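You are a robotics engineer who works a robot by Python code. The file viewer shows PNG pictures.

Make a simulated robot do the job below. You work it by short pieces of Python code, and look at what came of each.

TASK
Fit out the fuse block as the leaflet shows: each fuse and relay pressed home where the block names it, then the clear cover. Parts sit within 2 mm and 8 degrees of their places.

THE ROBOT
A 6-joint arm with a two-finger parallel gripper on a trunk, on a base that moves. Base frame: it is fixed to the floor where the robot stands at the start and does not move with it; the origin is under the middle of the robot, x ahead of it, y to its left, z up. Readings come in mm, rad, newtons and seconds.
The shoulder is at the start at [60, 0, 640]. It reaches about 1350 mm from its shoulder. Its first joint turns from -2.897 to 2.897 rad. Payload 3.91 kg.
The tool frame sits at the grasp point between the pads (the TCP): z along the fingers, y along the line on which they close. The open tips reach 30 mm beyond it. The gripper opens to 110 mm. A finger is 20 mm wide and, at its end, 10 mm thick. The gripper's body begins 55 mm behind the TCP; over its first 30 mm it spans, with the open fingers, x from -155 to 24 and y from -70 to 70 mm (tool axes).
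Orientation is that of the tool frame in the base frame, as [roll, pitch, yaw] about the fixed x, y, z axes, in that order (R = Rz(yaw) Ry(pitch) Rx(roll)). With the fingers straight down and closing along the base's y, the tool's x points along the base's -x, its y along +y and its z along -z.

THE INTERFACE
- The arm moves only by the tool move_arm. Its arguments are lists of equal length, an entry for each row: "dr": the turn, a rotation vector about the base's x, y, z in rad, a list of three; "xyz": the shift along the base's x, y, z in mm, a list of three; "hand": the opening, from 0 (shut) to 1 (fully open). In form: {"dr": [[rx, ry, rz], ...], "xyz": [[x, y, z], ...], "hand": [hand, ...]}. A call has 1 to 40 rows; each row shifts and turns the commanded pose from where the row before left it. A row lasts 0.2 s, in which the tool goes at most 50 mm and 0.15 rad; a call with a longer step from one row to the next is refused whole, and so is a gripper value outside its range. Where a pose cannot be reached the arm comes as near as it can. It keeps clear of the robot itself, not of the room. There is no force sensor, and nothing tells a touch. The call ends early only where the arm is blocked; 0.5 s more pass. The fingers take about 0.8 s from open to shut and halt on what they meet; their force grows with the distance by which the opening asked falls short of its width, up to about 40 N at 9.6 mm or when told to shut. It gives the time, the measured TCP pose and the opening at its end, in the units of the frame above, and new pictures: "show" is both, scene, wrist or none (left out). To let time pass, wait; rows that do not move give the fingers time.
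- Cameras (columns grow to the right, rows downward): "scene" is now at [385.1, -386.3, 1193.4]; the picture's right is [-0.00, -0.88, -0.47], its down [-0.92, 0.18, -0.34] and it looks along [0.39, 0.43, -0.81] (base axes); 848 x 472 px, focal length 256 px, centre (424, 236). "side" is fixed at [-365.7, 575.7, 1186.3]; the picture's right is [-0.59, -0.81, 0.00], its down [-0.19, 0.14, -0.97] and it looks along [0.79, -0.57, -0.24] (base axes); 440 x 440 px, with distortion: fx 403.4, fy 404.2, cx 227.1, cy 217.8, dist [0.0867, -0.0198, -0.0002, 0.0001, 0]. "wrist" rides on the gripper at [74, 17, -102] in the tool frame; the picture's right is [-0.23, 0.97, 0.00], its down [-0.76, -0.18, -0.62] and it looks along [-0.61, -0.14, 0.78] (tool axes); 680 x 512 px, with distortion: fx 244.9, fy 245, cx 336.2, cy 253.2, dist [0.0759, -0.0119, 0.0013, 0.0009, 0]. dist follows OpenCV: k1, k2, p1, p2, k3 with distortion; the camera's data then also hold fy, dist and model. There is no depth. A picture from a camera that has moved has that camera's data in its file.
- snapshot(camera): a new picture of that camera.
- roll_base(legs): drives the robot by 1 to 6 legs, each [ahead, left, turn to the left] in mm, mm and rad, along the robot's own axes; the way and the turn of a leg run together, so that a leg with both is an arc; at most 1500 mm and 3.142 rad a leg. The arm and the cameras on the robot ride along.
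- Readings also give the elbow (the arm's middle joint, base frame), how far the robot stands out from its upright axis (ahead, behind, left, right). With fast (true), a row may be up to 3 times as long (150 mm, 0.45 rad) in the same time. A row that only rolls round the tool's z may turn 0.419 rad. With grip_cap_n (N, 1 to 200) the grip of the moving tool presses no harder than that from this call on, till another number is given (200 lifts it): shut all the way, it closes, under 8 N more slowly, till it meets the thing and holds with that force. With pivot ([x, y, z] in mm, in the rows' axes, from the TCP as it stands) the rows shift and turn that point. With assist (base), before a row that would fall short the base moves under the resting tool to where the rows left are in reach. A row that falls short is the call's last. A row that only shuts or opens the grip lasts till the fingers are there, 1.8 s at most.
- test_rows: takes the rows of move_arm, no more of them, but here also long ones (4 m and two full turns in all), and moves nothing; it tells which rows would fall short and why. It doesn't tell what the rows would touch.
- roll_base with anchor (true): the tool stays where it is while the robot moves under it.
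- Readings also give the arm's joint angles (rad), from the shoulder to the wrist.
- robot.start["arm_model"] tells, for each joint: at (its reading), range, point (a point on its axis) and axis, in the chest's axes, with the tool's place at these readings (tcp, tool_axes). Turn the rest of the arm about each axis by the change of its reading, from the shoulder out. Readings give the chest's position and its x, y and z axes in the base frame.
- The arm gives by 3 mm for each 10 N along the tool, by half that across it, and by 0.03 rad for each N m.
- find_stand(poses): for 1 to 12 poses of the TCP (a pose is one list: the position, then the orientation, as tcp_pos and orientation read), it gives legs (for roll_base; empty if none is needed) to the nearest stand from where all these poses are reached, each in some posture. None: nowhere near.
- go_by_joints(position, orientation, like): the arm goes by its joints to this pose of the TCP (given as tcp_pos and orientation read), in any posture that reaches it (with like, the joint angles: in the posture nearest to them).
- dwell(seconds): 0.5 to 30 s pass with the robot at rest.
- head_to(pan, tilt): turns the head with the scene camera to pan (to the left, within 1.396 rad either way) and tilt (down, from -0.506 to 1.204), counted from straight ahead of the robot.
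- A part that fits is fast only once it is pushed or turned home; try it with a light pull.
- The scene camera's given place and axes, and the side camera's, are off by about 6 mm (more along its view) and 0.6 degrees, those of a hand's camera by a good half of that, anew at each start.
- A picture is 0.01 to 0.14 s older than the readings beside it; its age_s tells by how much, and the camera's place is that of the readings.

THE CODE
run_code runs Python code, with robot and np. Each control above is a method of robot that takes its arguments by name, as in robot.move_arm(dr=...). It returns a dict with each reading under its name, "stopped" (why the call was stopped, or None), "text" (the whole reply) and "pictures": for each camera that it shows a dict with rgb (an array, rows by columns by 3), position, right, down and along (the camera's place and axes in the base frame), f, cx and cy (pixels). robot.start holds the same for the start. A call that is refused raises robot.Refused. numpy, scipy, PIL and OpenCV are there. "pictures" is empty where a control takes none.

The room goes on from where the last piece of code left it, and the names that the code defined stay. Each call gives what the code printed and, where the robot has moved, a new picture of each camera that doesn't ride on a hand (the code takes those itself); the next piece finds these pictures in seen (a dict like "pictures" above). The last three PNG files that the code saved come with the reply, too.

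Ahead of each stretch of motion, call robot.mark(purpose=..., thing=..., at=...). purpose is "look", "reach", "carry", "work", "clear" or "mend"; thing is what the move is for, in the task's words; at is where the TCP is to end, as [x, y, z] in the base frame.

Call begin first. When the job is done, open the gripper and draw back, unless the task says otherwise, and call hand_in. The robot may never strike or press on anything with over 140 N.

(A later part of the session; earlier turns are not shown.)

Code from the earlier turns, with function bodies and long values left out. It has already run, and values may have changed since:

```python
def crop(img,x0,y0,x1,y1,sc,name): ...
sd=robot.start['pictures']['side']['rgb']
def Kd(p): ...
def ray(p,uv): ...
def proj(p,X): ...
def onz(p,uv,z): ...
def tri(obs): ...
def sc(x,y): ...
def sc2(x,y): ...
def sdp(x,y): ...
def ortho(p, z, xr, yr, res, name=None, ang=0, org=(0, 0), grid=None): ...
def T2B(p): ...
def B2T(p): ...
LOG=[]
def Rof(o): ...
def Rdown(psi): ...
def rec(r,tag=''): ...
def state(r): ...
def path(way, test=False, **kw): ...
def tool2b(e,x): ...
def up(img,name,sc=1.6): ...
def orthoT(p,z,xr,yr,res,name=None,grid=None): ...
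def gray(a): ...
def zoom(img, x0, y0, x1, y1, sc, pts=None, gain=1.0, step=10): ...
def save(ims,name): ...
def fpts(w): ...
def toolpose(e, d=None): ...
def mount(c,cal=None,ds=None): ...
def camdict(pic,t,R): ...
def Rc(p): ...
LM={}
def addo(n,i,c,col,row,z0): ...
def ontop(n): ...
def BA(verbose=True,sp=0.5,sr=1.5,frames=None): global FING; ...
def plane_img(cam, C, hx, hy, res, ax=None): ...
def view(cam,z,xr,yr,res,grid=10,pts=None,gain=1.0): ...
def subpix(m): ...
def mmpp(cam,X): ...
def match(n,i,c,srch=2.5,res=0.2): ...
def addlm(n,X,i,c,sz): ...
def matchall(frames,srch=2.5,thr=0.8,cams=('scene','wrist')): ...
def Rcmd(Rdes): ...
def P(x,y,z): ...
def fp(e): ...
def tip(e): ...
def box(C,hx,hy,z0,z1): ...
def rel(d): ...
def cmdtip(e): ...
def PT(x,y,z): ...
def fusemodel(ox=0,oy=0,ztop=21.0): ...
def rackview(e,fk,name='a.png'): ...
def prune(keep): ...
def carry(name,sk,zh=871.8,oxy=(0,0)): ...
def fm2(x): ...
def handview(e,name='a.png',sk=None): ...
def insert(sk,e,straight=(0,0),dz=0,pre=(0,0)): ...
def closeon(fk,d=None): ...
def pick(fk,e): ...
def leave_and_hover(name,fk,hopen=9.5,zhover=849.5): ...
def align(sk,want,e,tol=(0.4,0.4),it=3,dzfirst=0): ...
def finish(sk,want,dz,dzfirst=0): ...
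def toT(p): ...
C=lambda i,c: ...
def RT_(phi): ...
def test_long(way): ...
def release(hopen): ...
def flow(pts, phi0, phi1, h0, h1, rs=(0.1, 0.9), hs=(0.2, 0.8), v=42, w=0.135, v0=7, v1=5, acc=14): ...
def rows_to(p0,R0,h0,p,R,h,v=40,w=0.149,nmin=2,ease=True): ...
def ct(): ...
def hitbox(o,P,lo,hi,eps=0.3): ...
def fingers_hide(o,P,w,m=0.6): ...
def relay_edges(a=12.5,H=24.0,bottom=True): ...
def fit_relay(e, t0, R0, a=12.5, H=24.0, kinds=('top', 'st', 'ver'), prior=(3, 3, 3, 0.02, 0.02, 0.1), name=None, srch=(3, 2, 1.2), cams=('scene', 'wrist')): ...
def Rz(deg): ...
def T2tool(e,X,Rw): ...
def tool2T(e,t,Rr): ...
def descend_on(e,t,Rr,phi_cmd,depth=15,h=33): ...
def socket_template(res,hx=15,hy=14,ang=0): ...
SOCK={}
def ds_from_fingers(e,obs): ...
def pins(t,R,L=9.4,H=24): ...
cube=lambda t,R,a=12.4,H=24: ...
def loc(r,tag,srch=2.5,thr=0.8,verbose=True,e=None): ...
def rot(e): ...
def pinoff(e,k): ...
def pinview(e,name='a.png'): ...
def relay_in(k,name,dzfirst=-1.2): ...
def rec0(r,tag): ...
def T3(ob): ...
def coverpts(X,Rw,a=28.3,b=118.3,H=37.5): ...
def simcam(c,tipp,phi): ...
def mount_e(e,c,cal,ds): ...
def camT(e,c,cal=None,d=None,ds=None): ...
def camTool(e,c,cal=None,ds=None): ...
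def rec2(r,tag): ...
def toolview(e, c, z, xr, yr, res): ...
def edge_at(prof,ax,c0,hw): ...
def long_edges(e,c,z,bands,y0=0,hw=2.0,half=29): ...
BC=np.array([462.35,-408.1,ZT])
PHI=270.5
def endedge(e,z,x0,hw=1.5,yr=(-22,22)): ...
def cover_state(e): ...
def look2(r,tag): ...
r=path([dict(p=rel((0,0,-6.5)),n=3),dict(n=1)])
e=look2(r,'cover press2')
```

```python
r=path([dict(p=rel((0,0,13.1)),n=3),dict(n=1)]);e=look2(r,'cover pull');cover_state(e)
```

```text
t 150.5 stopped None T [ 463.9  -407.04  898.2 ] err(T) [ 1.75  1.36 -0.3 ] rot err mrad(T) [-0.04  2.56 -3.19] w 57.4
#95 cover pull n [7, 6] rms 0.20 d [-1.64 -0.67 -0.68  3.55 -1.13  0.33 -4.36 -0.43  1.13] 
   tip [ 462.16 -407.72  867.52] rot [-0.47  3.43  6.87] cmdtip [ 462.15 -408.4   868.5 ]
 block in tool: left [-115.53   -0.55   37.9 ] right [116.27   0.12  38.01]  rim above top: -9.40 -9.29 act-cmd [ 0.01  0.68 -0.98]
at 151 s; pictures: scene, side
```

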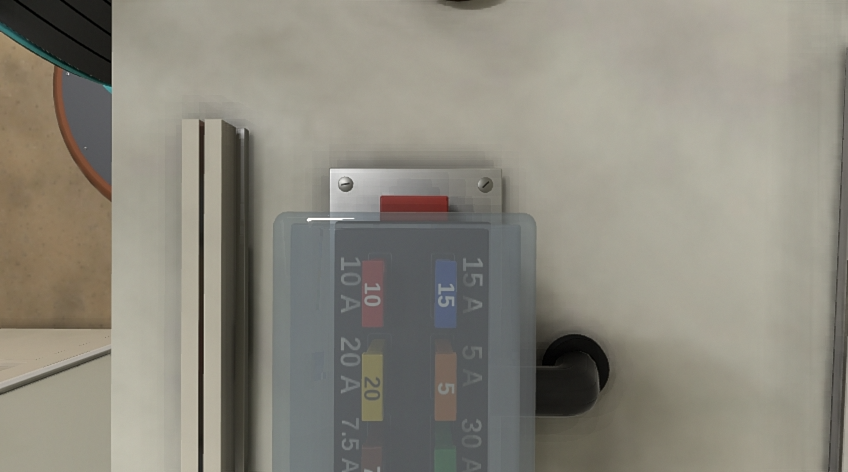

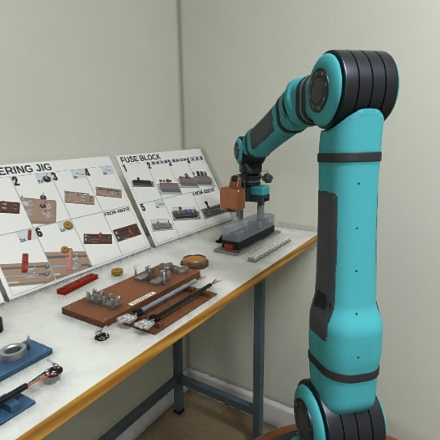

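```python
robot.mark(purpose='clear',thing='clear cover',at=list(T2B((385,-450,1015))))
path([dict(h=76)]);c=ct()
way=flow([c,c+[0,0,30],c+[-18,-10,70],(385,-450,985)],PHI,PHI,76,110,hs=(0.35,1.0))
r=path(way+[dict(n=1)]);e=look2(r,'final');IF=len(LOG)-1
save([view(C(IF,c_),871.9,(420,505),(-545,-270),0.21,grid=20,pts=[LM[n] for n in LM if n[:2] in('sb','sf')],gain=1.1) for c_ in('scene',)],'a.png')
save([view(C(IF,c_),884.6,(420,505),(-545,-270),0.21,grid=20,pts=list(SOCK.values()),gain=1.1) for c_ in('wrist',)],'b.png')
pp=coverpts(np.array([462.35,-408.1,888.4]),Rz(0.23),29,119,37)
save(zoom(e['scene']['rgb'],460,150,620,472,3.2,proj(C(IF,'scene'),pp),1.2,20),'c.png')
```

```text
t 151.1 stopped None T [ 463.94 -407.49  900.1 ] err(T) [1.79 0.91 1.6 ] rot err mrad(T) [-2.06  4.54 -2.2 ] w 76.3
t 153.1 stopped None T [ 384.27 -449.3  1015.5 ] err(T) [-0.73  0.7   0.5 ] rot err mrad(T) [ 6.01 -3.58 -3.18] w 107.9
#96 final n [9, 5] rms 0.12 d [-0.47  0.06 -0.28 -0.05  0.94  0.45 -0.63 -0.14  1.21] 
   tip [ 383.82 -449.18  985.22] rot [ 1.96 -0.65  6.99] cmdtip [ 385. -450.  985.]
at 153 s; pictures: scene, side, a.png, b.png, c.png
```

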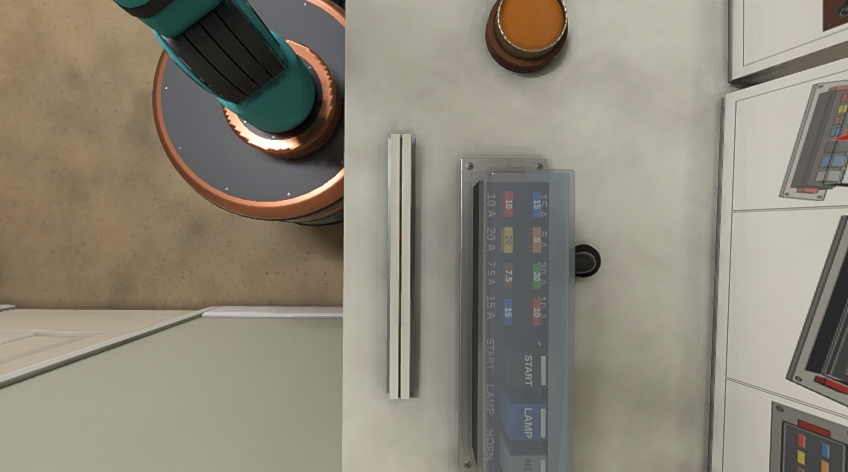

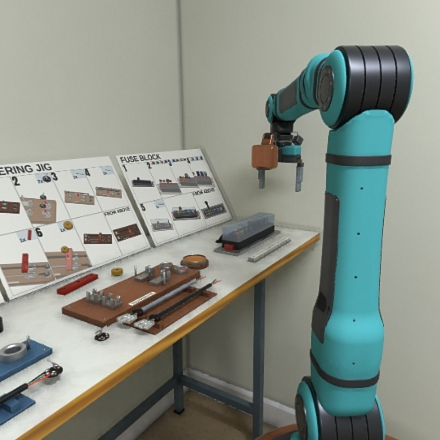

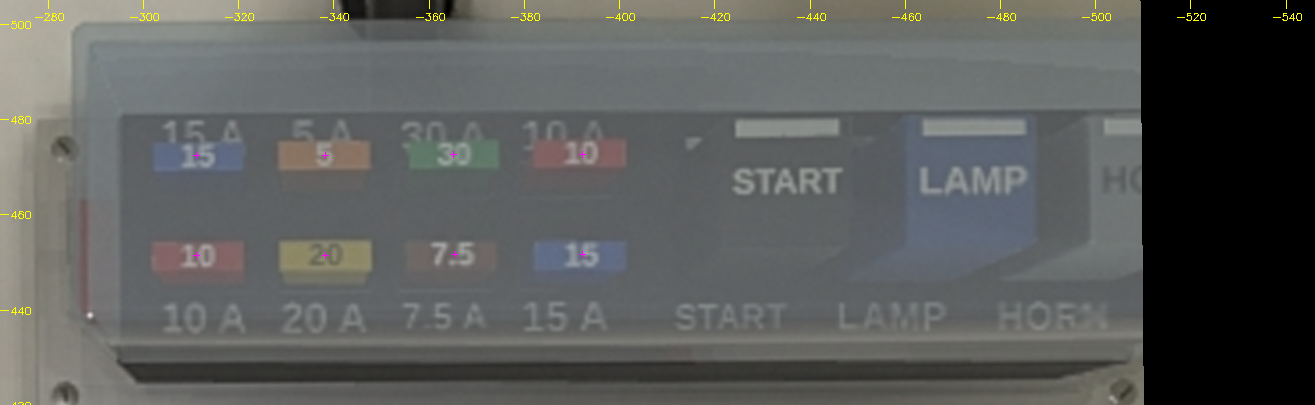

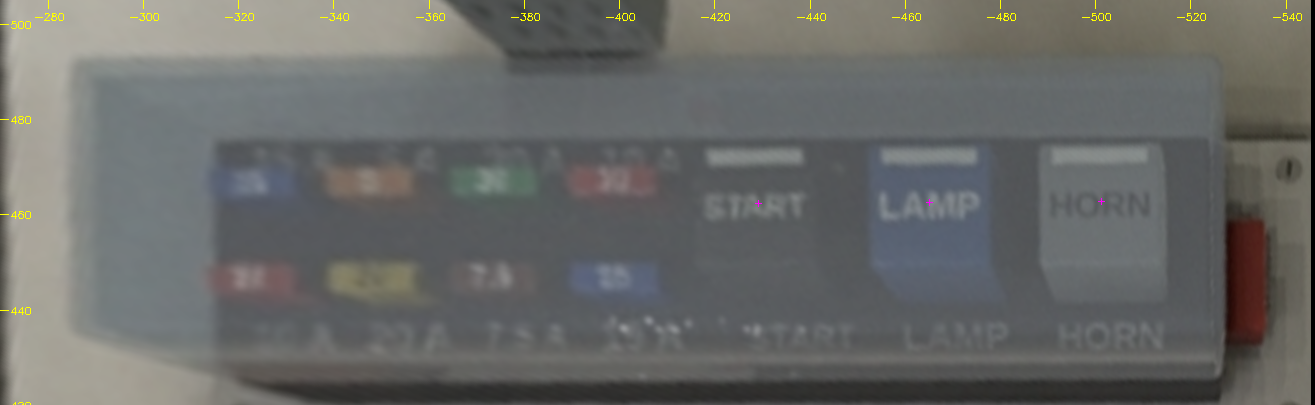

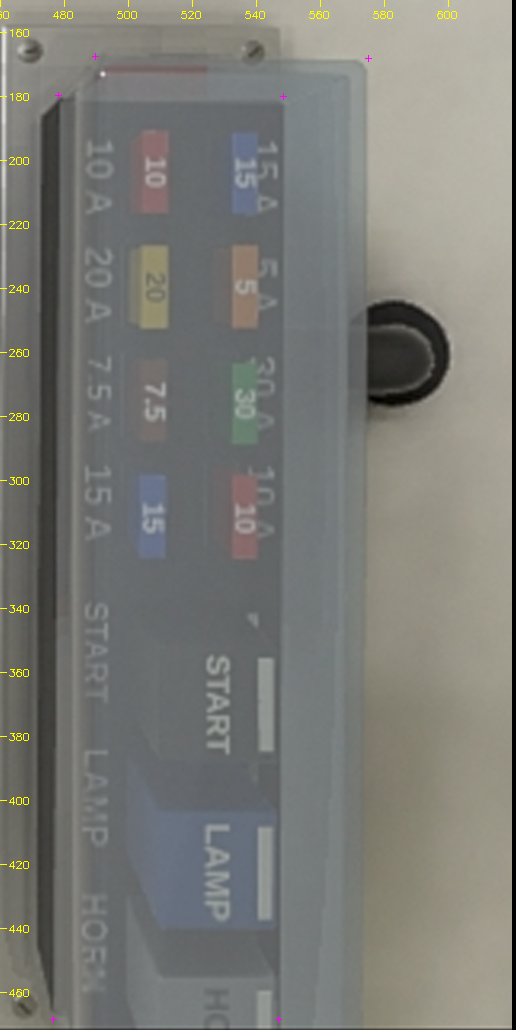

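```python
now=seen['side']['rgb']
df=np.abs(now.astype(int)-sd.astype(int)).max(2).astype(np.uint8)
save([np.vstack([zoom(sd,0,200,320,420,2.2,step=1000),zoom(now,0,200,320,420,2.2,step=1000)]),zoom(np.dstack([np.clip(df.astype(int)*3,0,255).astype(np.uint8)]*3),0,200,320,420,2.2,step=1000)],'a.png')
```

```text
at 153 s; pictures: a.png
```

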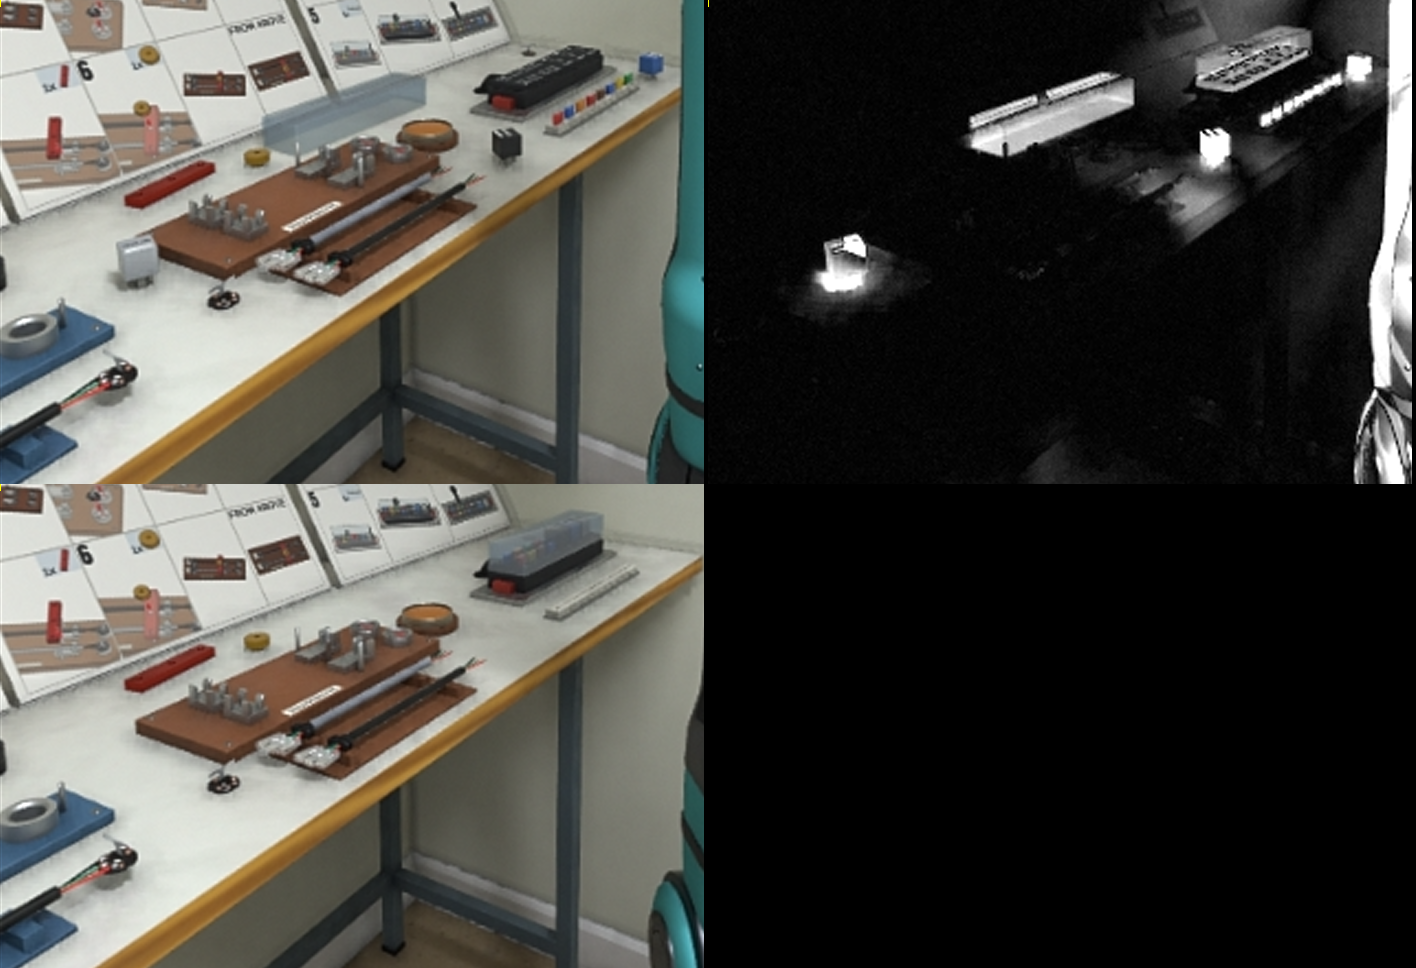

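Request:
hand_in()

```text
Handed in.
```

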